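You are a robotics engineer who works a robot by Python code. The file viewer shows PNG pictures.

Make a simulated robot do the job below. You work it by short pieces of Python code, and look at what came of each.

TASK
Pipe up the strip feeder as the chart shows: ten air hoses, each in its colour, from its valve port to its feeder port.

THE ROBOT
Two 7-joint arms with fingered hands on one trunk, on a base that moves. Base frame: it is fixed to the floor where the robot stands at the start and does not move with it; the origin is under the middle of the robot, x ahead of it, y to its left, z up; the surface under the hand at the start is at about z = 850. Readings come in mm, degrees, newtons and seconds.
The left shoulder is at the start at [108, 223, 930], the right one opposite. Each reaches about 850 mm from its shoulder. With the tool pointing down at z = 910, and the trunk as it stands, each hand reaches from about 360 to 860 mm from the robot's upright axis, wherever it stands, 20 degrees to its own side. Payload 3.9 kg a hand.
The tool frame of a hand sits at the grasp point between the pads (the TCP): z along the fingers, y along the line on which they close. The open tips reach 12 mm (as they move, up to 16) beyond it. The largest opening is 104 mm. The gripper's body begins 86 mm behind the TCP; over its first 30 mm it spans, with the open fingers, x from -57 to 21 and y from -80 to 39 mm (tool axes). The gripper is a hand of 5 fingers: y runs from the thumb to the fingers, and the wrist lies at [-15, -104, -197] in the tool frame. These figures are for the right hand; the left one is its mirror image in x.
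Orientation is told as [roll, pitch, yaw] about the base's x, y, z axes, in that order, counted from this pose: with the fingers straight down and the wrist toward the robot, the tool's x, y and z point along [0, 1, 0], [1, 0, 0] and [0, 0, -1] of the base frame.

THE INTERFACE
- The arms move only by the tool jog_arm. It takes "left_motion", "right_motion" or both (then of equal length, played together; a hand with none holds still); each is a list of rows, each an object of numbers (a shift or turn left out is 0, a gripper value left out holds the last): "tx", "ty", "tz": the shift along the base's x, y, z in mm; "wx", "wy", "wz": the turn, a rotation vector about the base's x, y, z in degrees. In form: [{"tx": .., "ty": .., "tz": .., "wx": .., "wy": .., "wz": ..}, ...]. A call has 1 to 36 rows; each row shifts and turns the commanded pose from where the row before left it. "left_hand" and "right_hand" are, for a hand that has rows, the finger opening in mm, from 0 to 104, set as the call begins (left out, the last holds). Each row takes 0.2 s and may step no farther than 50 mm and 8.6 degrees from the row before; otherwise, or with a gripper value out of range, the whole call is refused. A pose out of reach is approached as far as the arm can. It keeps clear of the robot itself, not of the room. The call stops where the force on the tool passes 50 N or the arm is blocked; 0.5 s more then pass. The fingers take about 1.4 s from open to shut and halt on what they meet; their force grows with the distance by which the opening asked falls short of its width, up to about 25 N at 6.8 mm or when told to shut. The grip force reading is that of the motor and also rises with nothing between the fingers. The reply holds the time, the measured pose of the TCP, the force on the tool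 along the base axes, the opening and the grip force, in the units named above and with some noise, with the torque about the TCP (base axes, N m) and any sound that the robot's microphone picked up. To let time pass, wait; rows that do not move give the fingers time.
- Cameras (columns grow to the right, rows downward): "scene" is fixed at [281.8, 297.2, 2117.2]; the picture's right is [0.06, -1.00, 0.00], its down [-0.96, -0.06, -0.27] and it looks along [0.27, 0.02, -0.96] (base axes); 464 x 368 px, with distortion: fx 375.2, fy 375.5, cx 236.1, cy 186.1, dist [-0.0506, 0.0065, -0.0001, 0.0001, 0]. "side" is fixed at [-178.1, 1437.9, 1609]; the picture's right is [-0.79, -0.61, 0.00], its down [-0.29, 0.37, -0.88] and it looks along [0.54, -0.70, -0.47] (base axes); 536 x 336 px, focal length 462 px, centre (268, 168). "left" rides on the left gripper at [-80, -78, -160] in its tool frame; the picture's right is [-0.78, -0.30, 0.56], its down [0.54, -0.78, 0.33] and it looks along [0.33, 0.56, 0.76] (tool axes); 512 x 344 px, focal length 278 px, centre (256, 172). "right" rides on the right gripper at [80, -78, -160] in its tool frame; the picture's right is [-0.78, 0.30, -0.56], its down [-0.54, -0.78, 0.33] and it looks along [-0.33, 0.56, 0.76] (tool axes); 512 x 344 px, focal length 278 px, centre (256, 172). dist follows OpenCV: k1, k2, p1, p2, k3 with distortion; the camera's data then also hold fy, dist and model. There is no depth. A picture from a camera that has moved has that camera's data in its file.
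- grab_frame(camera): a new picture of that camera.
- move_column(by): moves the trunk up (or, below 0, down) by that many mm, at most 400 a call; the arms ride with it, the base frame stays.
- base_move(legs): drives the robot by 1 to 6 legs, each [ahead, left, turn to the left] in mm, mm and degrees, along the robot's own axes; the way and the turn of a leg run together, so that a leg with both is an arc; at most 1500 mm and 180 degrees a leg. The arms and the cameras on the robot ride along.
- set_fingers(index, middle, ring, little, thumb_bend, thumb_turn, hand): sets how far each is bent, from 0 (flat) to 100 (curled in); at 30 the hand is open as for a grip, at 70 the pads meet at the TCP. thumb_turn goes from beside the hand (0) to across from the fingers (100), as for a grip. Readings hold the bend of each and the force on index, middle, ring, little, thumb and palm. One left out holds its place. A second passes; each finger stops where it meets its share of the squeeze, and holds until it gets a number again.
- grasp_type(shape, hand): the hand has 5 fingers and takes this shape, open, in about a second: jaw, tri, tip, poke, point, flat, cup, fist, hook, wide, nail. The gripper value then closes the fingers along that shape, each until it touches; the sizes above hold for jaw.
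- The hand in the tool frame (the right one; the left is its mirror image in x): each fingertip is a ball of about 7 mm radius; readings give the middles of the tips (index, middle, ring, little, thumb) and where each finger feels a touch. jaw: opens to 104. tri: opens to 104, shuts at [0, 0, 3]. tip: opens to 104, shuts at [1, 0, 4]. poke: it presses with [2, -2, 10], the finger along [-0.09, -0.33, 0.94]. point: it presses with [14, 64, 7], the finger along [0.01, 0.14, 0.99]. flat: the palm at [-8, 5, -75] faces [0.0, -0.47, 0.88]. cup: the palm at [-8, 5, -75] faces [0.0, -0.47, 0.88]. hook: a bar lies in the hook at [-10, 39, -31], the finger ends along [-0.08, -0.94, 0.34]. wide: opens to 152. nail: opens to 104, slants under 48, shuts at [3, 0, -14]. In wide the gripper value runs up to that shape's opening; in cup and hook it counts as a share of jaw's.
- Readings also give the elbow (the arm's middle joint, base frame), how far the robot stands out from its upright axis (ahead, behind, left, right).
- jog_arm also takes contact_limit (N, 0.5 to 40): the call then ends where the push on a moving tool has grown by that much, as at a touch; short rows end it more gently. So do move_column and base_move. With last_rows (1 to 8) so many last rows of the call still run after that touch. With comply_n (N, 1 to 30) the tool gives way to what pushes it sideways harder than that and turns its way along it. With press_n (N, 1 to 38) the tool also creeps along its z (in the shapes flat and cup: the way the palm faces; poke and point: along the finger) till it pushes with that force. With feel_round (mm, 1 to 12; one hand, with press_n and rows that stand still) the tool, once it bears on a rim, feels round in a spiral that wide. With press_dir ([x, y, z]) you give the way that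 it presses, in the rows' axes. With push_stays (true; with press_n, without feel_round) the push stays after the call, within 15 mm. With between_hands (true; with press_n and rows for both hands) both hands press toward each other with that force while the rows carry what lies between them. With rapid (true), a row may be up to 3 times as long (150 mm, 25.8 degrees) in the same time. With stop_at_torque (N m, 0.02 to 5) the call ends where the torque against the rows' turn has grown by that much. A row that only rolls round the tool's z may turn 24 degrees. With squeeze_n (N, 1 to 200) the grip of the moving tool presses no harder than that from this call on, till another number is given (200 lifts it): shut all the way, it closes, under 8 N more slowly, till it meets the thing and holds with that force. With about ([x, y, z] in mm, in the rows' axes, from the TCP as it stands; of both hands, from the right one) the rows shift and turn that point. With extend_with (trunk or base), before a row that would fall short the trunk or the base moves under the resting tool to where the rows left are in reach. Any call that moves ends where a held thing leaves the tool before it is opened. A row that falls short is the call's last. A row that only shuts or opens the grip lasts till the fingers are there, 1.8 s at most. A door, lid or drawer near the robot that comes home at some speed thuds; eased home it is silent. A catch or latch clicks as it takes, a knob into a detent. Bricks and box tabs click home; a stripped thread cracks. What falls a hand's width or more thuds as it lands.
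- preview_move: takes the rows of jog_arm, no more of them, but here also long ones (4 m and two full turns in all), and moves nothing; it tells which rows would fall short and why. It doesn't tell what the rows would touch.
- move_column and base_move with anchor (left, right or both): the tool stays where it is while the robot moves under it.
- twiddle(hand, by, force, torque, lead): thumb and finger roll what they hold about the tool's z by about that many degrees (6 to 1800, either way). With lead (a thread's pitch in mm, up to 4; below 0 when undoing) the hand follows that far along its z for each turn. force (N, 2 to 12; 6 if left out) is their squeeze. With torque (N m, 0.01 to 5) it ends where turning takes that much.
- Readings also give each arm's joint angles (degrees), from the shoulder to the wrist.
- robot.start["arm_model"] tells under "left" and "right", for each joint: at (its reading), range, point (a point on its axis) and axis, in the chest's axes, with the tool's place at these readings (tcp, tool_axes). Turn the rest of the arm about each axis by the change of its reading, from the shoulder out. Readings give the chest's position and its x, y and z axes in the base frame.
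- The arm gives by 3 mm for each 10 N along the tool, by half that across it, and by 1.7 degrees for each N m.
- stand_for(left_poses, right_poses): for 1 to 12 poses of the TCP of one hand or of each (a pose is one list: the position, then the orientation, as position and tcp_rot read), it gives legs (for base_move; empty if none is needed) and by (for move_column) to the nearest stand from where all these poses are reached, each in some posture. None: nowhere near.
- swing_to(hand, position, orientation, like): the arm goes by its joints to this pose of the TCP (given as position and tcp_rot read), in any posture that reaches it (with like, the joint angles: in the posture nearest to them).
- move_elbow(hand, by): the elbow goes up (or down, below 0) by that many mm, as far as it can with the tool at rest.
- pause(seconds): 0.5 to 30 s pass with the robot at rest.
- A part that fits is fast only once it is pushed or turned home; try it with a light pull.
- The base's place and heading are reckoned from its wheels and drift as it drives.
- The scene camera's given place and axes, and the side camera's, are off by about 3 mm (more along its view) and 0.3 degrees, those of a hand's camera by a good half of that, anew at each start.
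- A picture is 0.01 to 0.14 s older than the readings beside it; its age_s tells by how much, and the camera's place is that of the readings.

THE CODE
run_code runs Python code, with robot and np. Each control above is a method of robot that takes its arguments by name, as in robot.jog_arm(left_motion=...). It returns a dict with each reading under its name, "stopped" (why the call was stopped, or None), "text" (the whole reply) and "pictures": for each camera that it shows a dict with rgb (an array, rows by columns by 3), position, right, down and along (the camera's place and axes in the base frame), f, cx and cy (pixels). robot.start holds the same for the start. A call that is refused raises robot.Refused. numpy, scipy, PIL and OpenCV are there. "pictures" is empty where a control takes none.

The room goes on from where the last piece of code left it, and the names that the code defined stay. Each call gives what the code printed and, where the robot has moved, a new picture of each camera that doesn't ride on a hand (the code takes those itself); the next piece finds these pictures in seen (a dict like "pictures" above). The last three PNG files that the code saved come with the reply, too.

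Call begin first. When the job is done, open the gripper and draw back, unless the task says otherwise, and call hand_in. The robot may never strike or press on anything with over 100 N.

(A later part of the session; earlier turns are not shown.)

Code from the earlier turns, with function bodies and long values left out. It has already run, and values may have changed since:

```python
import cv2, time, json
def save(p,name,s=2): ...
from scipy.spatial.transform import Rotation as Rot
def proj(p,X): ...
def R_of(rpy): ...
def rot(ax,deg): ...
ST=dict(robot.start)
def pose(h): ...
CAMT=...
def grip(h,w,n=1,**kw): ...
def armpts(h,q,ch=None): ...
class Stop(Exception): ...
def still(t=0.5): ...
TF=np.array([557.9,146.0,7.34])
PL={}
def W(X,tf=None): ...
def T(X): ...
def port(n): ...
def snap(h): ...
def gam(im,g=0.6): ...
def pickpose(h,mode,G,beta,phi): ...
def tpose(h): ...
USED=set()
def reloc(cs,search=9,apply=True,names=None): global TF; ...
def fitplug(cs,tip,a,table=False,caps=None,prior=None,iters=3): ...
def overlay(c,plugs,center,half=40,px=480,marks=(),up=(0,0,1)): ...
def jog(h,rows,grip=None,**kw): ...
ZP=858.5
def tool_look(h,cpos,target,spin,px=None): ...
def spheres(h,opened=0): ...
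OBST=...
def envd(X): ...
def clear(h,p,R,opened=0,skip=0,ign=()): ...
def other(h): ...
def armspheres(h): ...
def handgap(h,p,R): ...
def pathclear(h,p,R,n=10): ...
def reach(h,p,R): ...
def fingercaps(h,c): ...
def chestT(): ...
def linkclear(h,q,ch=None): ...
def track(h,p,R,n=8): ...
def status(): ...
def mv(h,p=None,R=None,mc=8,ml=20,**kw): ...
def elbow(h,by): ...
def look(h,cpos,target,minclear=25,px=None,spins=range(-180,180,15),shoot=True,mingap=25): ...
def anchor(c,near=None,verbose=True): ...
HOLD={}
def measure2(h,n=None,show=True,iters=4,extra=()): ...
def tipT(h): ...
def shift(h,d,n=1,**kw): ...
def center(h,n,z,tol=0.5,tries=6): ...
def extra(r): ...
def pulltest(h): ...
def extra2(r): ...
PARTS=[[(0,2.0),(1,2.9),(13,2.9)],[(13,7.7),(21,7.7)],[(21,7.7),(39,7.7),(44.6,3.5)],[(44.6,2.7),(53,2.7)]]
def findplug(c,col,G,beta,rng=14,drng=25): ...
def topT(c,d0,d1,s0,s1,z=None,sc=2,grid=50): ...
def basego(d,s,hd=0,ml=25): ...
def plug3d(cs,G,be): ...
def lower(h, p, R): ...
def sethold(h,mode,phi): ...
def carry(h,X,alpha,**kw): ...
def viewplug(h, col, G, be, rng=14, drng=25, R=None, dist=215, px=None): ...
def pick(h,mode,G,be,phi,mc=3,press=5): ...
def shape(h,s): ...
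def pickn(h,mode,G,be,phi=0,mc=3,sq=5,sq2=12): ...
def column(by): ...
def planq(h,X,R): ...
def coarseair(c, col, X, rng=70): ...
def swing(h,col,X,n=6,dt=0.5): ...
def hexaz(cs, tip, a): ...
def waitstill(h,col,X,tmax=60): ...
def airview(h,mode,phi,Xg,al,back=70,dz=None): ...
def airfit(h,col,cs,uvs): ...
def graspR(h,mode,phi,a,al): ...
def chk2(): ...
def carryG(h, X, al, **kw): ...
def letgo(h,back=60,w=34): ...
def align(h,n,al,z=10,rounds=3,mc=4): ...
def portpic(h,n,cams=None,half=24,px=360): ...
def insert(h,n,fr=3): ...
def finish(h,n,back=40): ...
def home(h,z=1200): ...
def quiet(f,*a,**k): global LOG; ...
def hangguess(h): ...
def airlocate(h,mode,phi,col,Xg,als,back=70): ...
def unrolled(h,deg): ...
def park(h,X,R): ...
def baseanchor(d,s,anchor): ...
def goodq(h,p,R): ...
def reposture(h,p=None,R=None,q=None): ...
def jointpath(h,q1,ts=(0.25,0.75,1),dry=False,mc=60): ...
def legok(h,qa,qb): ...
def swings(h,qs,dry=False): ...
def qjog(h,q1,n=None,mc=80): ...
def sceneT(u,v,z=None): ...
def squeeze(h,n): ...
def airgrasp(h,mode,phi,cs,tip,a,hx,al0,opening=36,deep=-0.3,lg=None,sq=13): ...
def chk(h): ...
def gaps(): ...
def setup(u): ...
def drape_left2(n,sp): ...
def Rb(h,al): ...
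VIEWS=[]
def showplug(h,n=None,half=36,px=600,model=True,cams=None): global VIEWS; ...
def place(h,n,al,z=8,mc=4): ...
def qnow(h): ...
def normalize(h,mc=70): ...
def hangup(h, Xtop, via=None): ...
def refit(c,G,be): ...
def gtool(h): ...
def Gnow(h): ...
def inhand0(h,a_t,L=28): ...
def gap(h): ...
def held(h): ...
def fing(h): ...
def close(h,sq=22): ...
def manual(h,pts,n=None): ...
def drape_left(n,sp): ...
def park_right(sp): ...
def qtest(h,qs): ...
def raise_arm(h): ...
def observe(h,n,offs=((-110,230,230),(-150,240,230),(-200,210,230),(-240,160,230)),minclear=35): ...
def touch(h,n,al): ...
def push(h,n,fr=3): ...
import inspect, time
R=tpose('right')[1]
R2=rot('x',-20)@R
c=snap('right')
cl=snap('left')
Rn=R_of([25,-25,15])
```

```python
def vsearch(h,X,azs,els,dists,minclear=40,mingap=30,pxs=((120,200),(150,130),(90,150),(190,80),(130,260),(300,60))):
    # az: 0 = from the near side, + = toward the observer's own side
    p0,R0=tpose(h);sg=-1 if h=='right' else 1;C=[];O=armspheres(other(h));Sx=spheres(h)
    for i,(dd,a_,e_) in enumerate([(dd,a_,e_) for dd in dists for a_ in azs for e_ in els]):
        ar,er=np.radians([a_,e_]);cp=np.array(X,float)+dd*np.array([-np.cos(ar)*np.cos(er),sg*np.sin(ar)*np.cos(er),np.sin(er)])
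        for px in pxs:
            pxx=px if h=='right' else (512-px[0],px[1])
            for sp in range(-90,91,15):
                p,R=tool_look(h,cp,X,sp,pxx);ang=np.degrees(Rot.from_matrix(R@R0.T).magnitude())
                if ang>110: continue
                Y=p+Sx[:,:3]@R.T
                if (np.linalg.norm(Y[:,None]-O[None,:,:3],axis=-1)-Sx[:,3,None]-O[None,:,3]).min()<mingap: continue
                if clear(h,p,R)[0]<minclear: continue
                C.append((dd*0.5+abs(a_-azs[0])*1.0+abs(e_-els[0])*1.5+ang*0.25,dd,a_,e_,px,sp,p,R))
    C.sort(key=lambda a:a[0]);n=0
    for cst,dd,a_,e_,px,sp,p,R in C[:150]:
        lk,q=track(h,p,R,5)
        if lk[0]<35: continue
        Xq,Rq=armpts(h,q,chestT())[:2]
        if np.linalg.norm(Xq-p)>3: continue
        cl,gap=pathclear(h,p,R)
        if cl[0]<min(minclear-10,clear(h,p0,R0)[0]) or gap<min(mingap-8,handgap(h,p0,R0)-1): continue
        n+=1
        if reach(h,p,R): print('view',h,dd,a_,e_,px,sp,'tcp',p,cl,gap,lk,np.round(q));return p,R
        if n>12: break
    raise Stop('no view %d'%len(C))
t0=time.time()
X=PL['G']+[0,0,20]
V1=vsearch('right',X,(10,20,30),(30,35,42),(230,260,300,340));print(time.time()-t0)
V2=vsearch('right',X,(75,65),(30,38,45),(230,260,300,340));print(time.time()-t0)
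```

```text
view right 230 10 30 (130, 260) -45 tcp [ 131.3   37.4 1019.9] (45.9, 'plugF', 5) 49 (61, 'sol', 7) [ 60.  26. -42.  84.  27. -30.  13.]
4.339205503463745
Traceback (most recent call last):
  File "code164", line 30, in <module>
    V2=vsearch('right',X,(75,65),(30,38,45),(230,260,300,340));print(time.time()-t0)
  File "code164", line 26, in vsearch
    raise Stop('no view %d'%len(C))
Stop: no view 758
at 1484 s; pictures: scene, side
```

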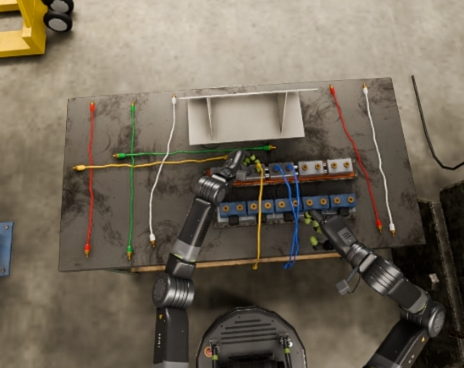

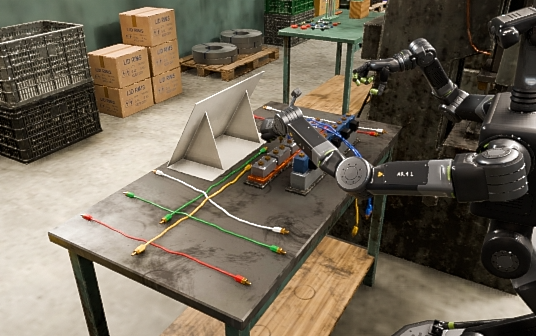

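```python
import contextlib
HOSEBOX={'h1':([-60,-70,851],[150,110,1000]),'h2':([-190,-70,700],[-60,110,940])}
@contextlib.contextmanager
def hoses(B=None):
    B=HOSEBOX if B is None else B
    OBST.update(B)
    try: yield
    finally:
        for k in B: OBST.pop(k,None)
with hoses():
    V1=vsearch('right',X,(10,20,30),(30,35,42),(250,280,310,340),minclear=30)
    try: V2=vsearch('right',X,(60,50,70),(35,42,50),(260,300,340),minclear=30)
    except Stop as e: print(e)
```

```text
view right 250 10 30 (90, 150) -75 tcp [ 112.5    1.5 1048. ] (31.5, 'h1', 5) 68 (84, 'h1', 6) [ 71.  31. -53.  92.  20. -52.   3.]
view right 260 60 35 (190, 80) -90 tcp [ 188.3  -15.6 1020.6] (22.0, 'h1', 5) 84 (120, 'h1', 4) [  95.    8.  -42.   12.   85.  -67. -116.]
at 1484 s; pictures: scene, side
```

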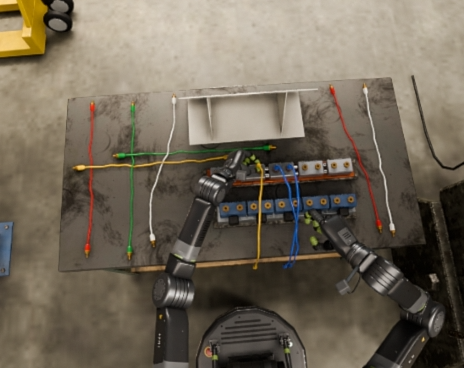

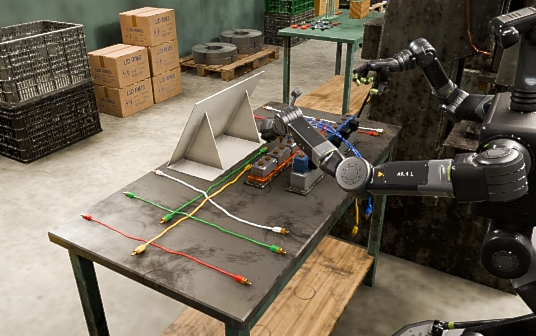

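```python
mv('right',*V1,step=25);still();chk('left');status()
cA=snap('right');reloc([cA,snap('left')])
save(gam(cA['rgb']),'b.png',1.5)
showplug('left','G',half=40,px=600)
```

```text
left [134.7  82.9 965.5] elbow [-241.2  359.8 1027.2] hand (37.7, 'feeder', 0) links (63, 'valve', 6) q [ 75   2 -42  46  56 -51  42]
right [ 112.3    2.3 1045.4] elbow [-283.4 -240.  1017.1] hand (78.9, 'plugE', 5) links (121, 'sol', 6) q [ 70  31 -52  93  20 -52   3]
reloc G H J C D shift [0.14, -3.28, -0.37] max err 0.6 med 0.3
at 1487 s; pictures: scene, side, b.png, a.png
```

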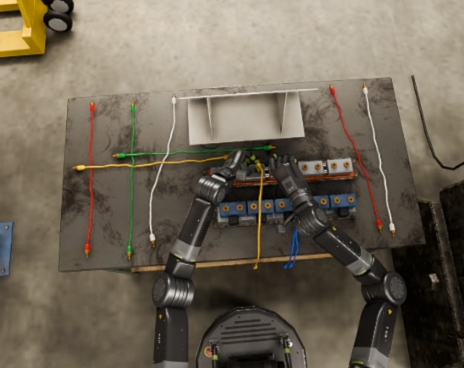

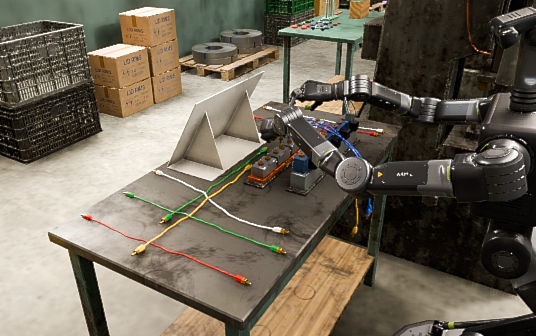

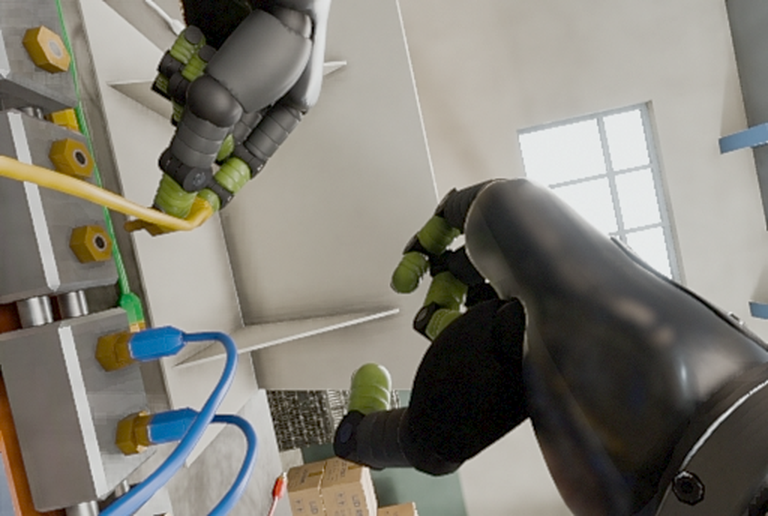

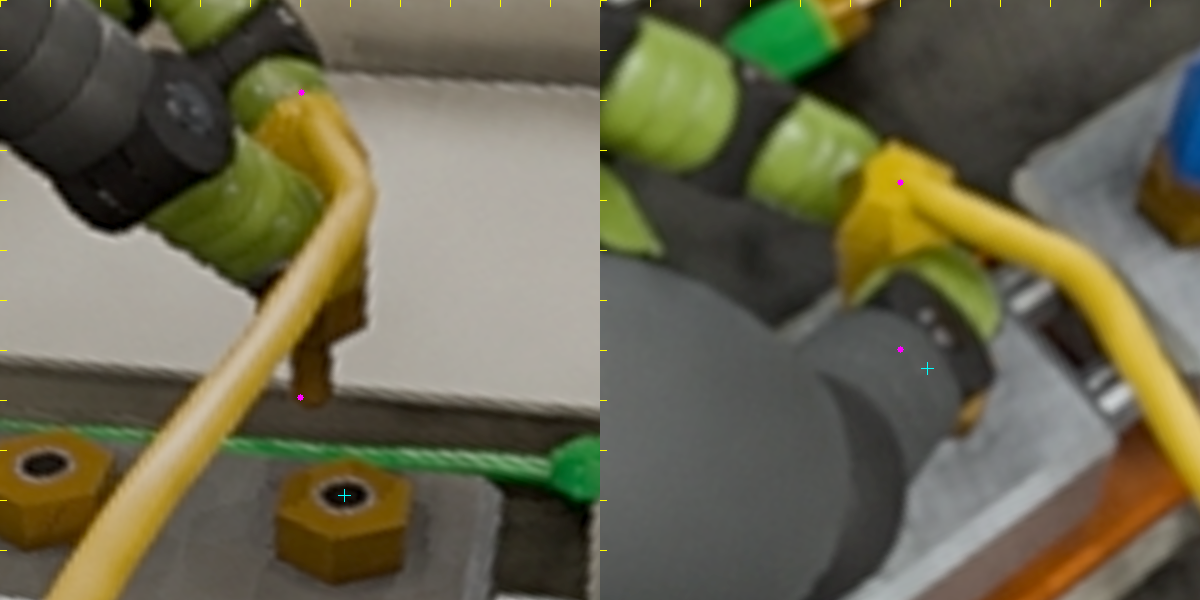

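```python
cA=anchor(cA)
mv('right',tpose('right')[0]+[-30,-40,50],step=25)
with hoses(): observe('left','G')
cB=anchor(snap('right'));cO=anchor(snap('left'));status();gaps()
def showv(h,cs,n=None,half=32,px=500,name='a.png',hull=False):
    global VIEWS
    p,R=pose(h);tip=p+R@HOLD[h][0];a=R@HOLD[h][1];VIEWS=[];ims=[]
    for c in cs:
        v=overlay(c,[(tip,a)] if hull else [],tip-15*a,half=half,px=px,marks=[port(n)] if n else []);im=gam(v['ov'],0.7).copy()
        if not hull:
            for X in (tip,tip-13*a,tip-44.6*a): cv2.circle(im,tuple(int(round(z)) for z in proj(v,X)[0]),2,(255,0,255),-1)
        for t in range(0,px,50):
            cv2.line(im,(t,0),(t,6),(255,255,0),1);cv2.line(im,(0,t),(6,t),(255,255,0),1)
        VIEWS.append(v);ims.append(im)
    save(np.hstack(ims),name,1)
showv('left',[cA,cB,cO],'G')
```

```text
anchor right G H J  [-1.19, -0.51, 1.32, -0.06, 0.0, 0.06] rms 0.06
look right spin -105 tcp [ 144.7  -11.6 1083.4] (70.4, 'h1', 0) 99 elbow [-234.1 -131.8 1177.2] (171, 'h1', 3)
reloc B C D shift [-0.61, -2.39, 0.14] max err 0.4 med 0.4
  anchor right H  [-1.45, 0.45, -0.19, -0.04, -0.15, -0.04] rms 0.03
  anchor left B C D  [0.51, -0.24, 0.4, -0.01, -0.02, 0.08] rms 0.09
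left [138.1  89.4 964.8] elbow [-244.7  363.  1026.5] hand (37.1, 'feeder', 0) links (64, 'valve', 6) q [ 74   2 -42  46  56 -51  42]
right [ 146.4  -11.2 1083.3] elbow [-231.6 -129.3 1178.7] hand (117.8, 'plugF', 0) links (196, 'valve', 4) q [ 102   12  -53   14  101  -84 -133]
  gaps 23.8 13.8 51.1 0.0
at 1491 s; pictures: scene, side, a.png
```

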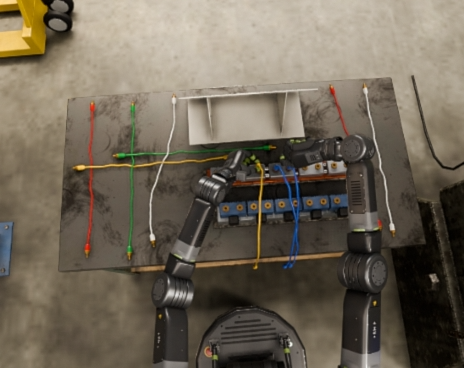

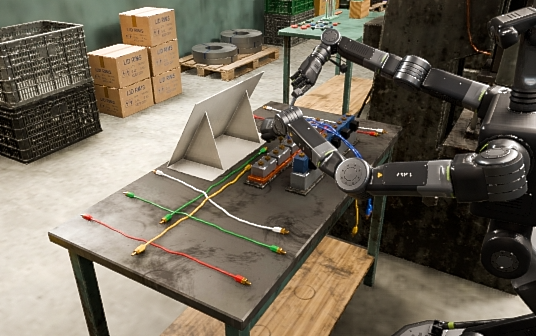

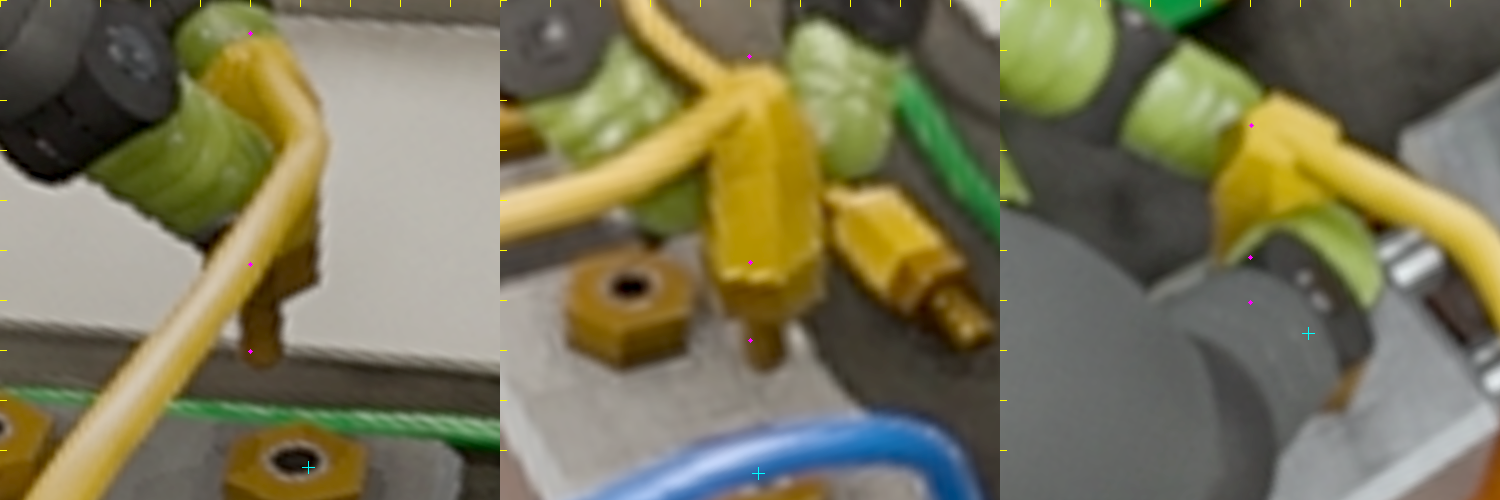

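```python
reloc([cA,cB,cO]);cA,cB,cO=[anchor(c) for c in (cA,cB,cO)]
def mfit(h,cs,n=None,iters=4):
    p,R=pose(h);tt,at=HOLD[h];g=p+R@gtool(h)
    def prior(t,an):
        v=t-g;return (v-(v@an)*an)/3
    tip,a=fitplug(cs,p+R@tt,R@at,caps=[fingercaps(h,c) for c in cs],iters=iters,prior=prior)
    tt=R.T@(tip-p);at=R.T@a;HOLD[h]=(tt,at);g=gtool(h);L=(tt-g)@at;aT=rot('z',-TF[2])@a
    print('tip',T(tip)-(PL[n] if n else 0),'tilt d %.1f s %.1f'%(np.degrees(aT[0]),np.degrees(aT[1])),'| phi %.1f L %.1f off'%(np.degrees(np.arcsin(at[2])),L),tt-L*at-g)
mfit('left',[cA,cB,cO],'G');showv('left',[cA,cB,cO],'G',hull=True)
```

```text
reloc G H J H B C D shift [0.24, 0.41, -0.13] max err 2.0 med 0.6
  anchor right G H J  [-0.74, 0.9, 0.68, -0.13, -0.0, 0.0] rms 0.05
  anchor right H  [-1.42, 0.75, -0.14, -0.07, -0.14, -0.04] rms 0.03
  anchor left B C D  [0.31, -0.39, 0.35, -0.0, -0.0, 0.13] rms 0.12
tip [ 5.3  4.4 14.7] tilt d 8.9 s -1.9 | phi 45.7 L 31.2 off [-2.5 -1.8  2.8]
at 1491 s; pictures: a.png
```

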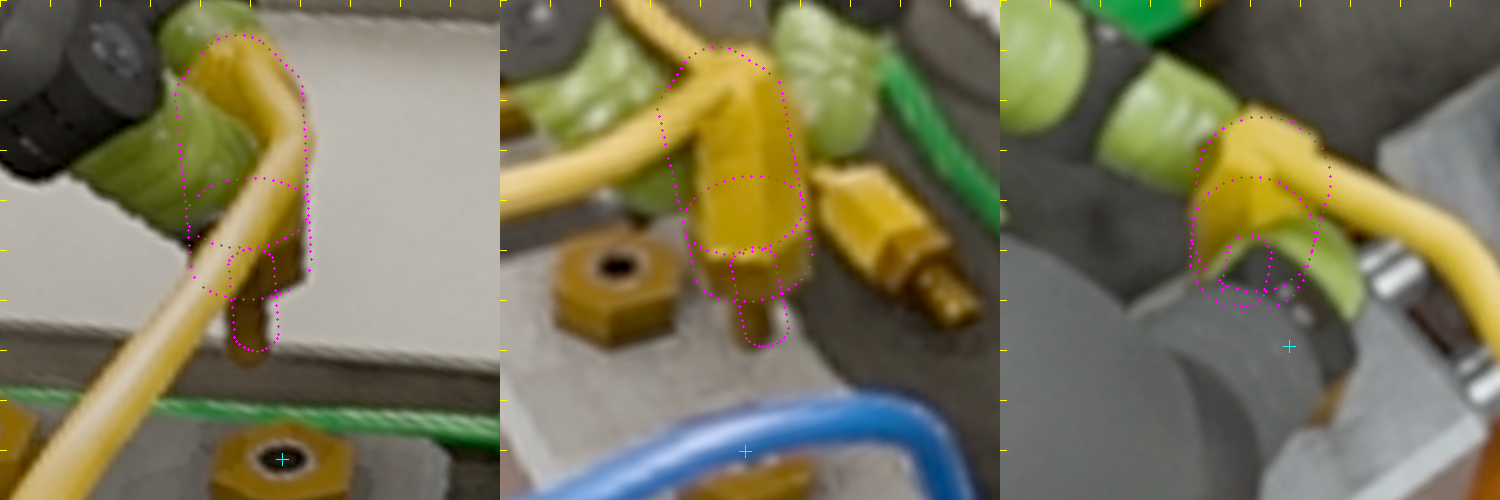

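```python
manual('left',[(0,247,358),(44.6,247,60),(0,753,338),(44.6,747,66),(44.6,1268,140)],'G')
showv('left',[cA,cB,cO],'G',hull=True)
```

```text
tip [ 4.1  6.  12.9] tilt d 3.5 s 1.9 | phi 42.3 L 32.7 off [-2.9 -0.1  3.2] res [-4.0, -2.0, 4.0, -8.0, 1.0, 4.0, -8.0, 7.0, -7.0, -0.0]
at 1491 s; pictures: a.png
```

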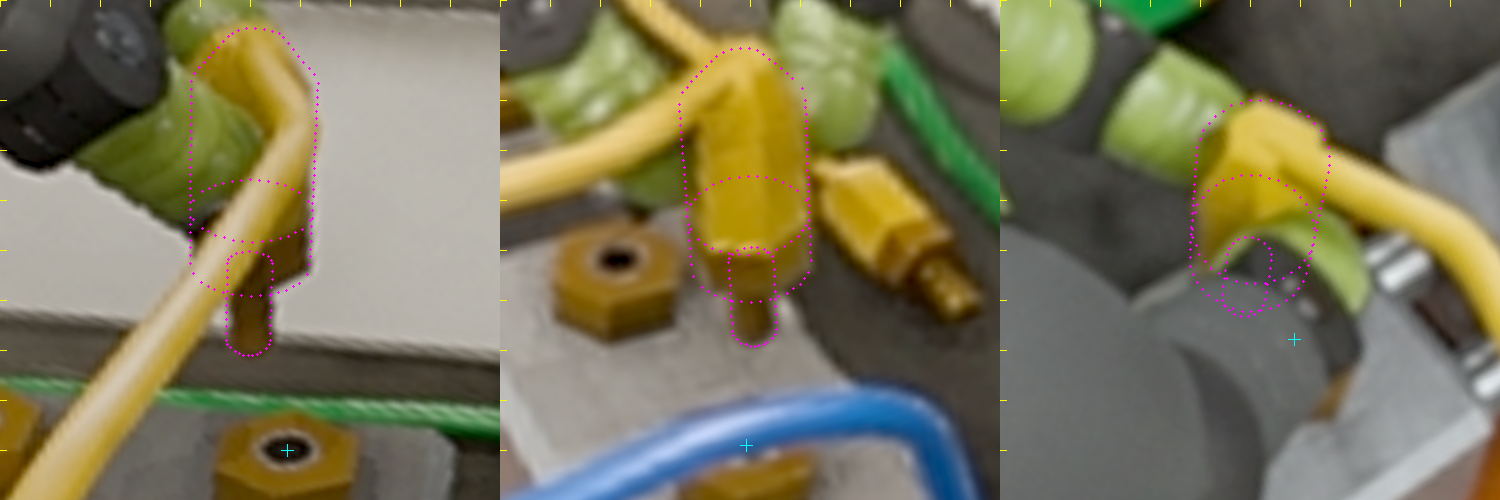

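```python
def showv(h,cs,n=None,half=32,px=500,name='a.png',hull=True,balls=True):
    global VIEWS
    p,R=pose(h);tip=p+R@HOLD[h][0];a=R@HOLD[h][1];VIEWS=[];ims=[];f=np.array(ST[h+'_fingertips'])
    for c in cs:
        v=overlay(c,[(tip,a)] if hull else [],tip-15*a,half=half,px=px,marks=[port(n)] if n else []);im=gam(v['ov'],0.7).copy()
        if not hull:
            for X in (tip,tip-13*a,tip-44.6*a): cv2.circle(im,tuple(int(round(z)) for z in proj(v,X)[0]),2,(255,0,255),-1)
        if balls:
            for k in (0,4):
                X=p+R@f[k];uv=proj(v,X)[0];rr=7*v['f']/np.linalg.norm(X-v['position'])
                for t in np.linspace(0,2*np.pi,24): cv2.circle(im,(int(round(uv[0]+rr*np.cos(t))),int(round(uv[1]+rr*np.sin(t)))),1,(0,60,255),-1)
        for t in range(0,px,50):
            cv2.line(im,(t,0),(t,6),(255,255,0),1);cv2.line(im,(0,t),(6,t),(255,255,0),1)
        VIEWS.append(v);ims.append(im)
    save(np.hstack(ims),name,1)
showv('left',[cA,cB,cO],'G');fing('left')
```

```text
gap 23.8 gf 13.8 ff [12.2, 0.0, 0.1, 0.0, 12.5, 0.0] tips [-0.8, 11.2, 4.3]  [0.7, -12.4, 1.5] G [137.1  87.2 962.8] F [-0.1, 0.5, -0.8]
at 1491 s; pictures: a.png
```

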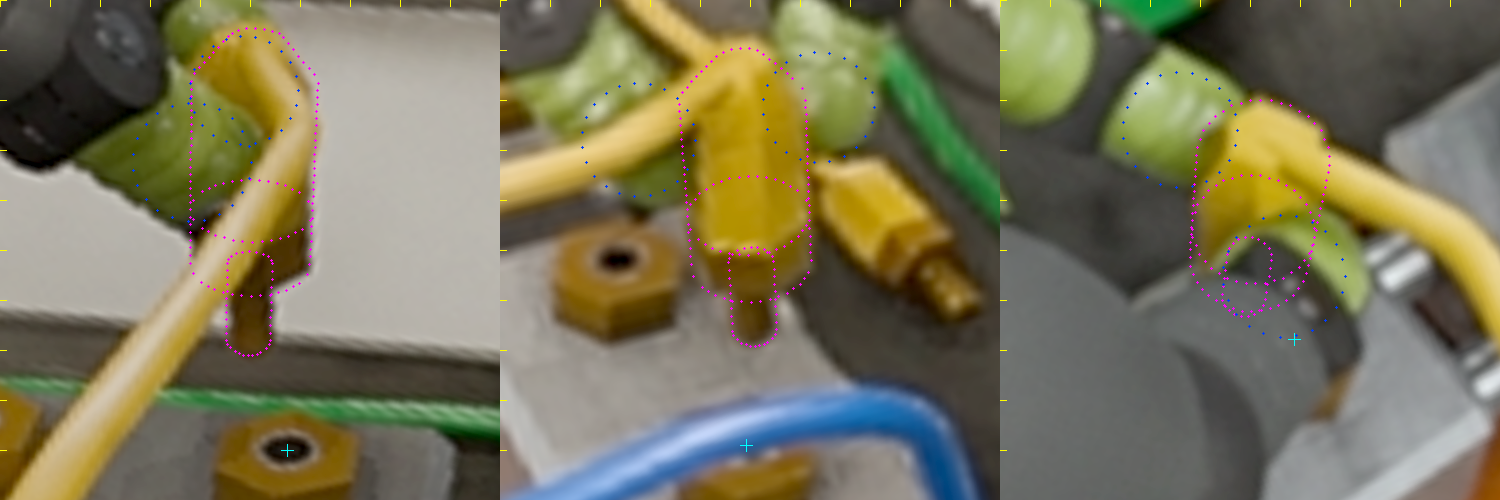

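```python
V2=tpose('right')
place('left','G',-88,z=6);gaps()
def twoviews(h,Va,Vb,via=(-10,-20,40)):
    o=other(h);cur=tpose(o)[0];Vs=[Va,Vb];i=0 if np.linalg.norm(cur-Va[0])<np.linalg.norm(cur-Vb[0]) else 1
    out=[None,None]
    for k in (i,1-i):
        if np.linalg.norm(tpose(o)[0]-Vs[k][0])>8:
            with hoses(): mv(o,*Vs[k],step=30,mc=15)
        still();out[k]=anchor(snap(o),verbose=False)
    return out+[anchor(snap(h),verbose=False)]
cs3=twoviews('left',V1,V2);showv('left',cs3,'G',balls=False);print(tipT('left')-PL['G'])
```

```text
centred [-0.4 -0.6  6.6] 0
  gaps 23.8 13.0 51.1 0.1
[-0.8 -0.8  8.4]
at 1496 s; pictures: scene, side, a.png
```

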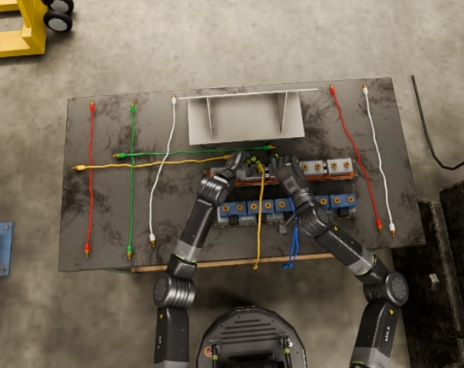

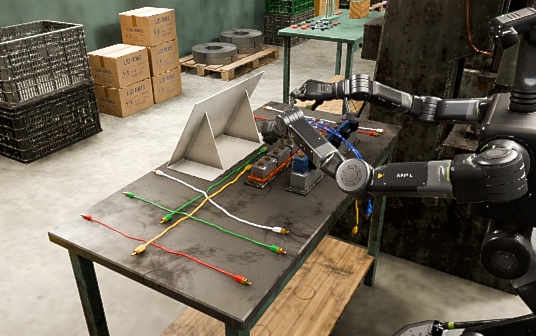

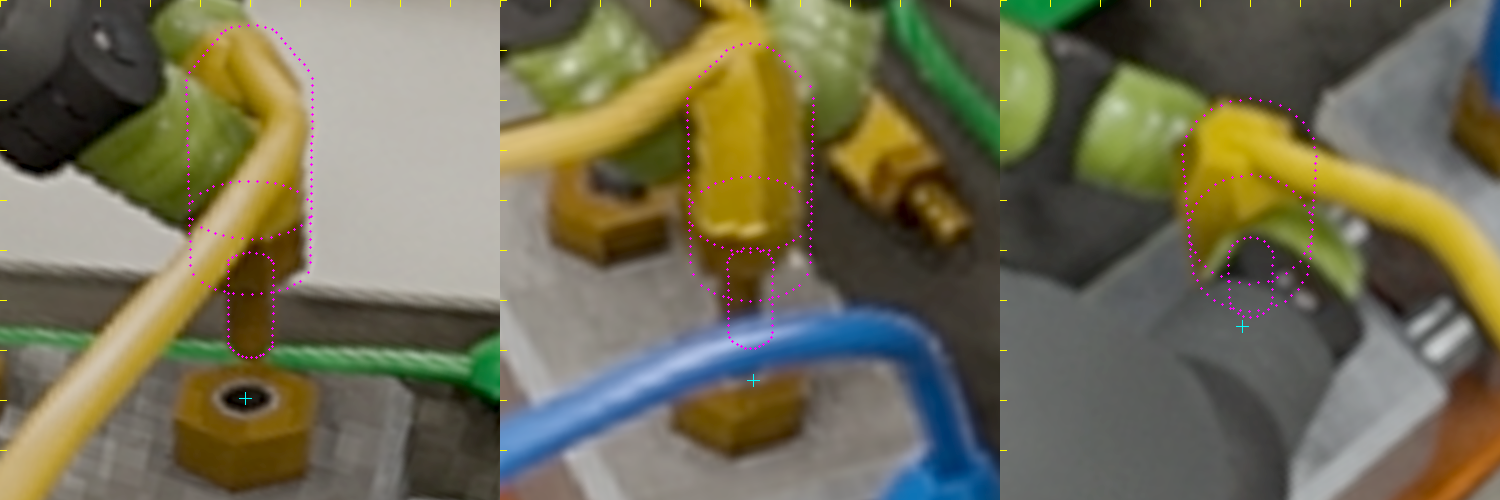

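```python
center('left','G',4,tol=0.6,tries=5)
r=shift('left',[0,0,-12],12,contact_limit=2);print(r['stopped'],tipT('left')-PL['G'],ST['left_force']);gaps()
c=anchor(snap('right'));showv('left',[c,anchor(snap('left'))],'G',balls=False,hull=False)
```

```text
centred [0.1 0.4 3. ] 1
stopped in row 9 (left hand): the force on the tool changed by as much as was asked; the commanded pose now lies on the row's line, as far along as the tool got [-0.6  0.1 -4. ] [-0.9, -0.1, 0.6]
  gaps 23.8 13.2 51.1 0.2
  anchor right H J  [0.16, 2.05, 2.53, -0.33, 0.1, -0.0] rms 0.06
  anchor left B C D  [1.01, 0.72, -0.33, -0.06, 0.06, 0.02] rms 0.04
at 1499 s; pictures: scene, side, a.png
```

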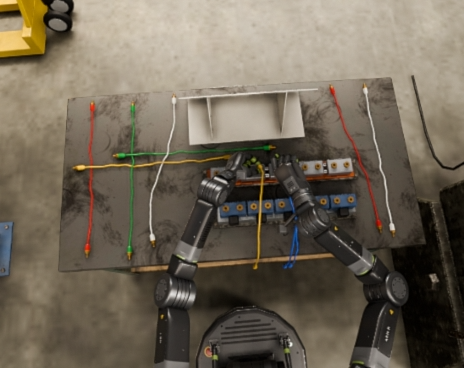

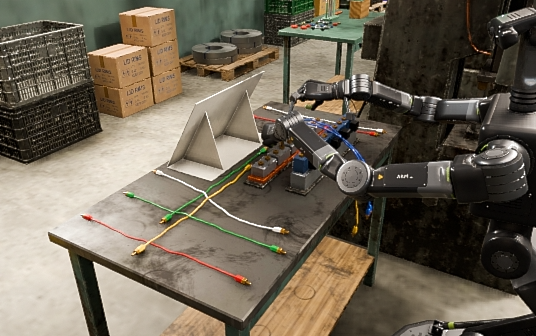

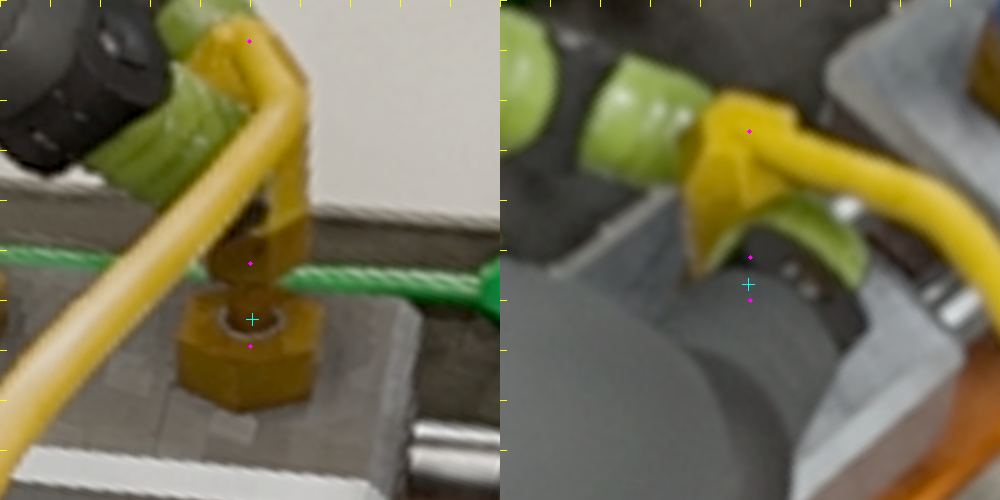

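```python
def push2(h,n,stages=((10,13),(17,22),(20,24)),show=True):
    snapd=False;sq=13
    for f,s in stages:
        if s!=sq: squeeze(h,s);sq=s
        e=tipT(h)-PL[n]
        if (snapd and e[2]<-12) or not held(h) or e[2]<-18 or np.linalg.norm(e[:2])>4.5: break
        r=jog(h,[{}]*6,press_n=f,press_dir=[0,0,-1]);extra2(r);snapd|='snap' in r['text'];print('  press',f,tipT(h)-PL[n],ST[h+'_force'],'gap',gap(h))
    fing(h)
    if show: showv(h,[anchor(snap(other(h)),verbose=False),anchor(snap(h),verbose=False)],n,balls=False,hull=False,px=400)
    return snapd
print(push2('left','G'))
```

```text
press 10 [-0.2 -0.4 -9.4] [0.3, 0.8, 8.9] gap 22.9
  >> heard: snap
  press 17 [ -1.2   0.5 -16.4] [-1.0, 0.2, 11.3] gap 22.6
  gap 22.6 gf 24.3 ff [23.1, 0.0, 0.0, 0.0, 25.6, 0.0] tips [-0.8, 10.6, 4.4]  [0.1, -11.9, 3.1] G [133.4  82.4 933. ] F [-2.3, 0.9, 12.2]
True
at 1504 s; pictures: scene, side, a.png
```

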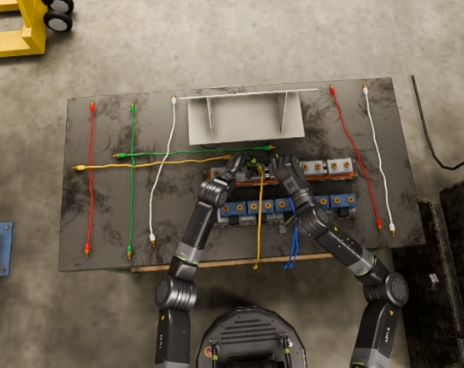

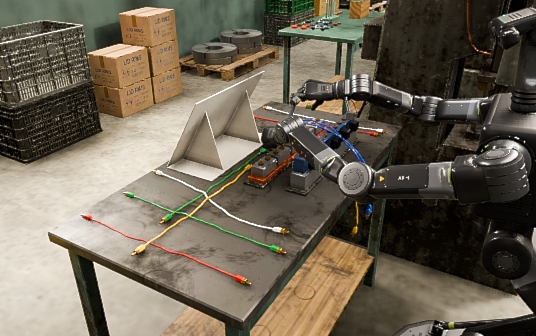

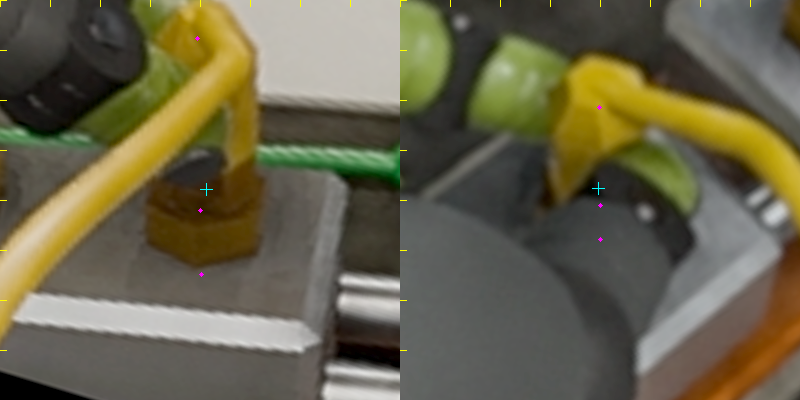

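```python
finish('left','G');still()
c=anchor(snap('right'));save(gam(overlay(c,[],port('G')+[0,20,20],half=70,px=600)['ov'],0.7),'a.png',1);status();print(USED)
```

```text
pull F -4.8 dz 2.8
  anchor right H J  [0.26, 1.53, 1.14, -0.13, 0.07, -0.04] rms 0.02
left [133.6 114.3 973.2] elbow [-247.6  382.  1023. ] hand (24.8, 'plugG', 0) links (80, 'valve', 6) q [ 74   5 -39  50  55 -55  47]
right [ 111.5    4.1 1047.1] elbow [-284.8 -242.6 1020.9] hand (81.0, 'plugE', 5) links (124, 'sol', 6) q [ 71  32 -53  93  21 -53   4]
{'F', 'E', 'G'}
at 1517 s; pictures: scene, side, a.png
```

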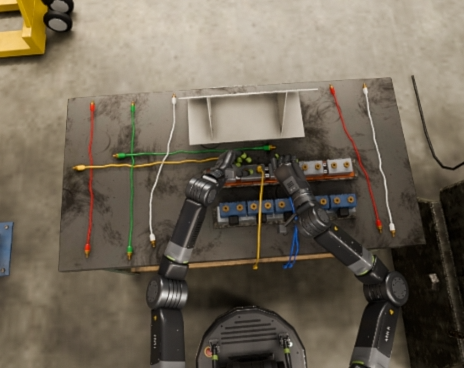

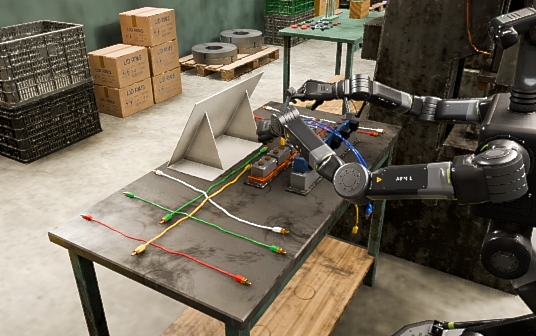

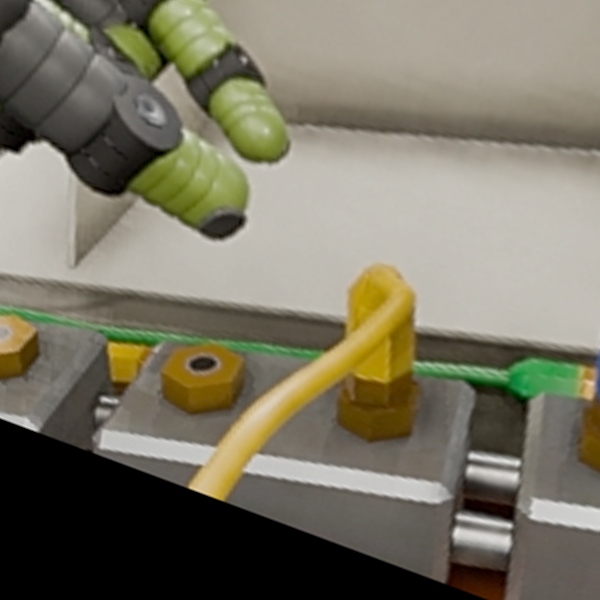

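```python
def retreat():
    for h in ('left','right'):
        p,R=tpose(h);mv(h,[p[0]-30,p[1]+(40 if h=='left' else -30),max(p[2],1120)],R,step=30)
    for h in ('left','right'): home(h)
retreat();basego(-480,520,0);setup(170);status()
G0=np.array([212,197,ZP]);R=pickpose('right','b',G0,-90,0)[1]
def lookplug(h,G0,R,px=None,mc=30,dist=215):
    px=px or ((150,240) if h=='right' else (362,240))
    dv=CAMT[h]['R']@np.array([(px[0]-256)/278,(px[1]-172)/278,1]);dv/=np.linalg.norm(dv)
    for dd in np.arange(dist,420,10):
        p=np.array([G0[0],G0[1],ZP])-R@(CAMT[h]['p']+dv*dd)
        if clear(h,p,R,8)[0]>mc: break
    mv(h,[p[0],p[1],max(p[2],1080)],R);mv(h,p,R);still();c=snap(h)
    save(gam(topT(c,G0[0]-50,G0[0]+50,G0[1]-70,G0[1]+70,sc=5,grid=10),0.7),'a.png',1);return c
print(clear('right',G0-R@np.array([2.5,-0.5,-14.8]),R,8,skip=1,ign=('table',)))
c=lookplug('right',G0,R);reloc([c]);save(gam(c['rgb']),'b.png',1.5);status()
```

```text
base [-489.3  522.2    0.1] up 168.0
left [ -48.3  712.3 1200. ] elbow [-226.8  978.7 1105.7] hand (335.5, 'table', 5) links (268, 'table', 0) q [ 86  47 -26 112  84 -99  46]
right [ -51.5  309.2 1198.4] elbow [-232.6   53.6 1099.3] hand (230.3, 'valve', 5) links (161, 'sol', 0) q [  84   50  -22  112   85 -101   44]
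(4.5, 'fbase', 7)
no holes
left [ -48.1  711.4 1200.6] elbow [-224.9  981.6 1107.2] hand (336.1, 'table', 5) links (267, 'table', 0) q [  86   47  -25  112   84 -100   46]
right [232.2 156.2 942.9] elbow [-172.3  141.2 1068.1] hand (34.8, 'chart', 2) links (79, 'valve', 3) q [ 81  31 -44  44  51 -69   3]
at 1534 s; pictures: scene, side, a.png, b.png
```

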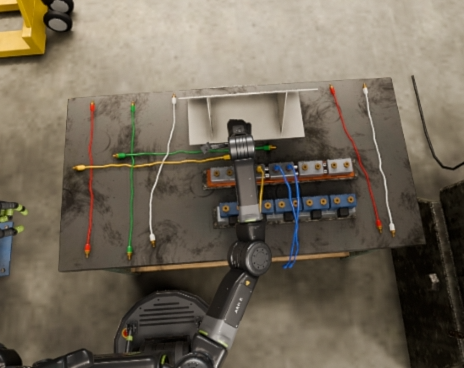

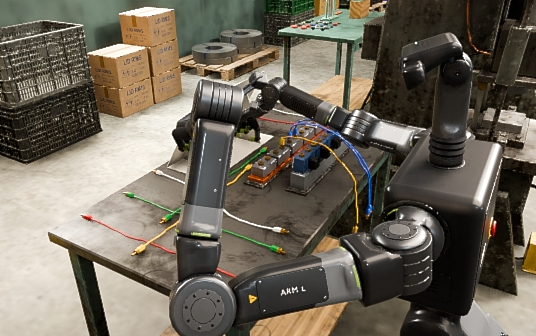

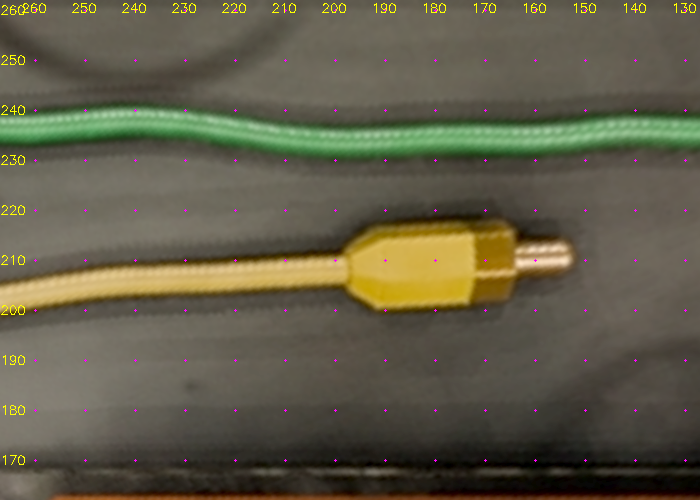

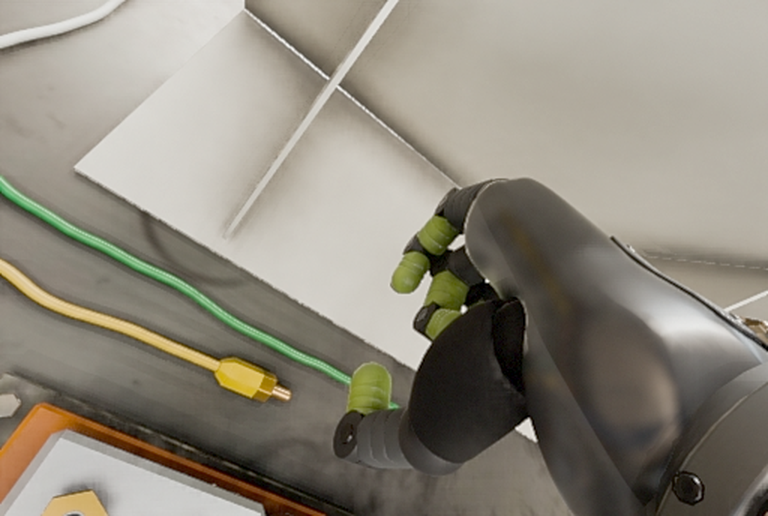

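```python
src=inspect.getsource(pickn).replace('sq2=12):','sq2=12,w=27):').replace('grip(h,27,2)','grip(h,w,2)').replace('grip=27','grip=w')
exec(src)
G,be,ov=refit(c,[209,182],-86.5)
ok=quiet(pickn,'right','b',G+[0.5,0,0],be,0,w=24);print(ok);print(LOG[-900:])
c=snap('right');save(np.hstack([ov,overlay(c,[],W(Gnow('right')),half=45,px=330)['ov']]),'a.png',1)
```

```text
G [208.6 183.1 858.5] beta -86.4
False
  gap 38.5 gf 0.0 ff [0.0, 0.0, 0.1, 0.0, 1.0, 0.0] tips [2.7, 18.9, -12.8]  [3.0, -19.6, -14.7] G [209.2 183.4 871.3] F [0.4, 0.3, 0.6]
  touch [ 1.4  1.2 13.5] [1.1, 0.3, 0.4]
  gap 38.9 gf 0.1 ff [0.0, 0.0, 0.0, 0.1, 4.5, 0.0] tips [2.7, 18.9, -12.8]  [2.0, -20.0, -14.6] G [210.5 183.3 871.4] F [3.4, 1.8, 3.4]
  gap 11.8 gf 5.2 ff [0.0, 0.1, 0.0, 0.0, 0.3, 0.0] tips [4.4, 2.7, -15.5]  [2.9, -9.0, -15.8] G [205.3 184.1 870.4] F [2.1, -0.4, 0.7]
  gap 11.6 gf 4.8 ff [0.0, 0.0, 0.0, 0.0, 0.0, 0.0] tips [4.1, 2.4, -15.1]  [2.1, -9.0, -16.4] G [205.7 184.3 893.5] F [0.1, 0.0, -0.8]
  gap 8.3 gf 11.6 ff [0.1, 0.0, 0.0, 0.0, 0.0, 0.0] tips [4.3, 1.5, -14.6]  [2.4, -6.6, -15.2] G [206.5 184.5 893. ] F [-0.8, -0.3, 0.0]
at 1544 s; pictures: scene, side, a.png
```

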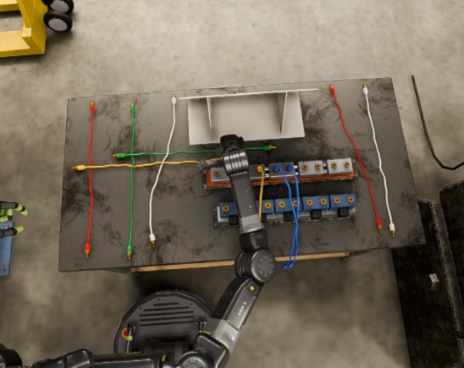

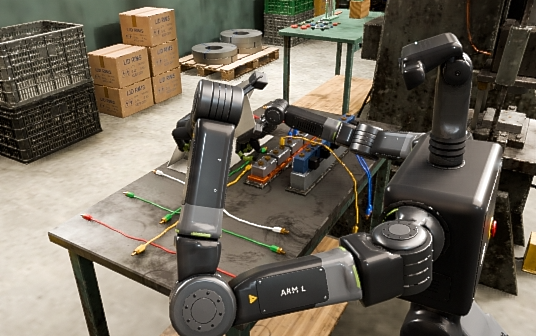

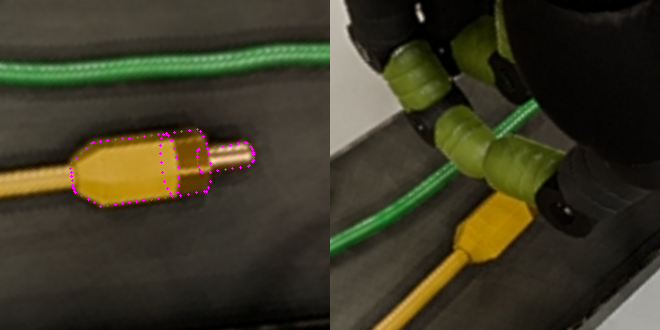

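```python
mv('right',tpose('right')[0]+[8,0,60],mc=0,step=15);mv('right',[150,250,1120]);grip('right',27,2);home('right')
basego(-480,800,0);setup(170)
G0=np.array([205,712,ZP]);R=pickpose('right','a',G0,90,0)[1]
c=lookplug('right',G0,R);save(gam(c['rgb']),'b.png',1.2);status()
```

```text
base [-474.8  810.4    0.2] up 167.0
right t 1556.5 p [717.6, 828.8, 906.6] rpy [-0.3, 0.1, 7.0] F [-0.1, 0.3, 0.3] w 27.8 gf 0.1 q [79.1, 16.3, -57.9, 54.9, 41.9, -71.1, 32.3] stop None
   err 4.6 mm 0.3 deg
left [ -39.3  999.4 1200. ] elbow [-217.  1267.6 1103.5] hand (301.7, 'pillar', 22) links (181, 'pillar', 0) q [  86   47  -25  112   84 -100   46]
right [237.6 665.4 906.5] elbow [-131.4  509.6 1046.8] hand (43.5, 'table', 0) links (129, 'table', 0) q [ 79  16 -58  55  42 -71  32]
at 1557 s; pictures: scene, side, a.png, b.png
```

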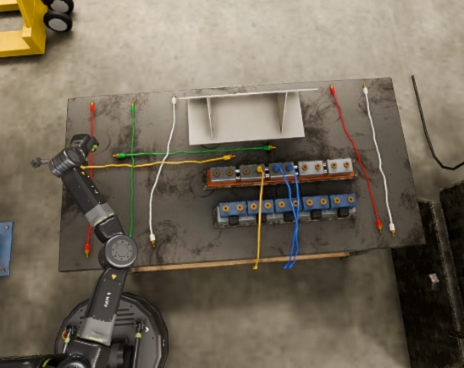

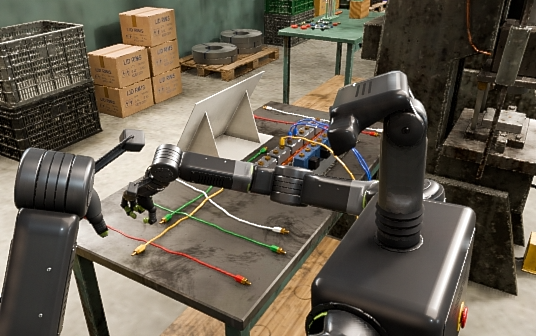

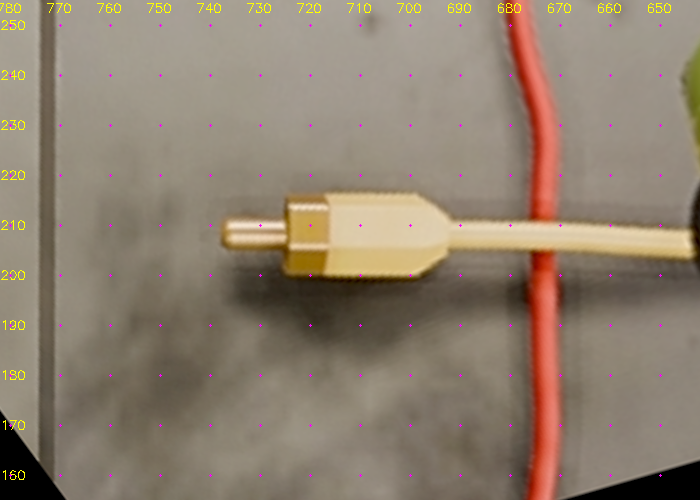

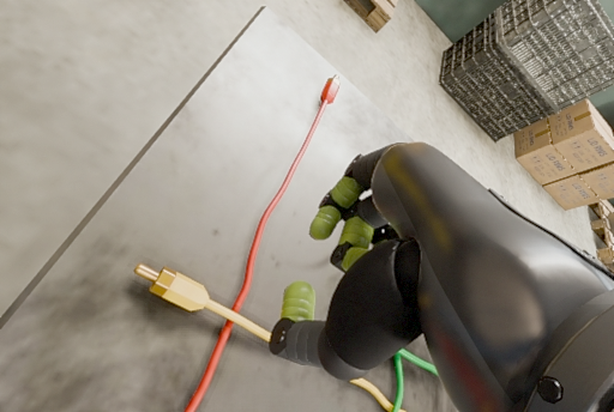

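```python
G,be,ov=refit(c,[208,707.5],90)
ok=quiet(pickn,'right','a',G,be,0);print(ok);print(LOG[-700:])
c=snap('right');save(np.hstack([ov,overlay(c,[],W(Gnow('right')),half=45,px=330)['ov']]),'a.png',1)
```

```text
G [207.9 707.4 858.5] beta 89.2
True
 0.0, 0.0, 0.0] tips [1.2, 21.2, -13.6]  [1.5, -20.9, -14.6] G [209.  707.3 874.2] F [0.2, 0.8, -0.4]
  touch [ 1.6 -2.2 -0.5] [0.1, -0.7, 2.3]
  gap 42.1 gf 0.1 ff [2.6, 0.0, 0.0, 0.0, 0.0, 0.1] tips [1.2, 21.2, -13.6]  [1.5, -20.9, -14.6] G [209.2 705.3 857.7] F [-0.4, -0.4, 2.6]
  gap 26.5 gf 4.6 ff [5.6, 0.0, 0.0, 0.0, 5.4, 0.1] tips [2.9, 12.4, -14.1]  [3.2, -14.1, -14.7] G [208.2 707.9 858.4] F [-0.8, 1.1, 3.9]
  gap 26.5 gf 4.7 ff [3.9, 0.2, 0.0, 0.0, 3.7, 0.0] tips [2.9, 12.4, -14.1]  [3.2, -14.1, -14.7] G [207.  707.2 879. ] F [0.0, -0.5, 0.0]
  gap 25.0 gf 12.4 ff [9.5, 0.0, 0.0, 0.1, 9.4, 0.1] tips [4.2, 10.6, -13.4]  [2.5, -14.2, -15.6] G [206.1 707.3 879.1] F [-0.7, -0.2, -0.4]
at 1570 s; pictures: scene, side, a.png
```

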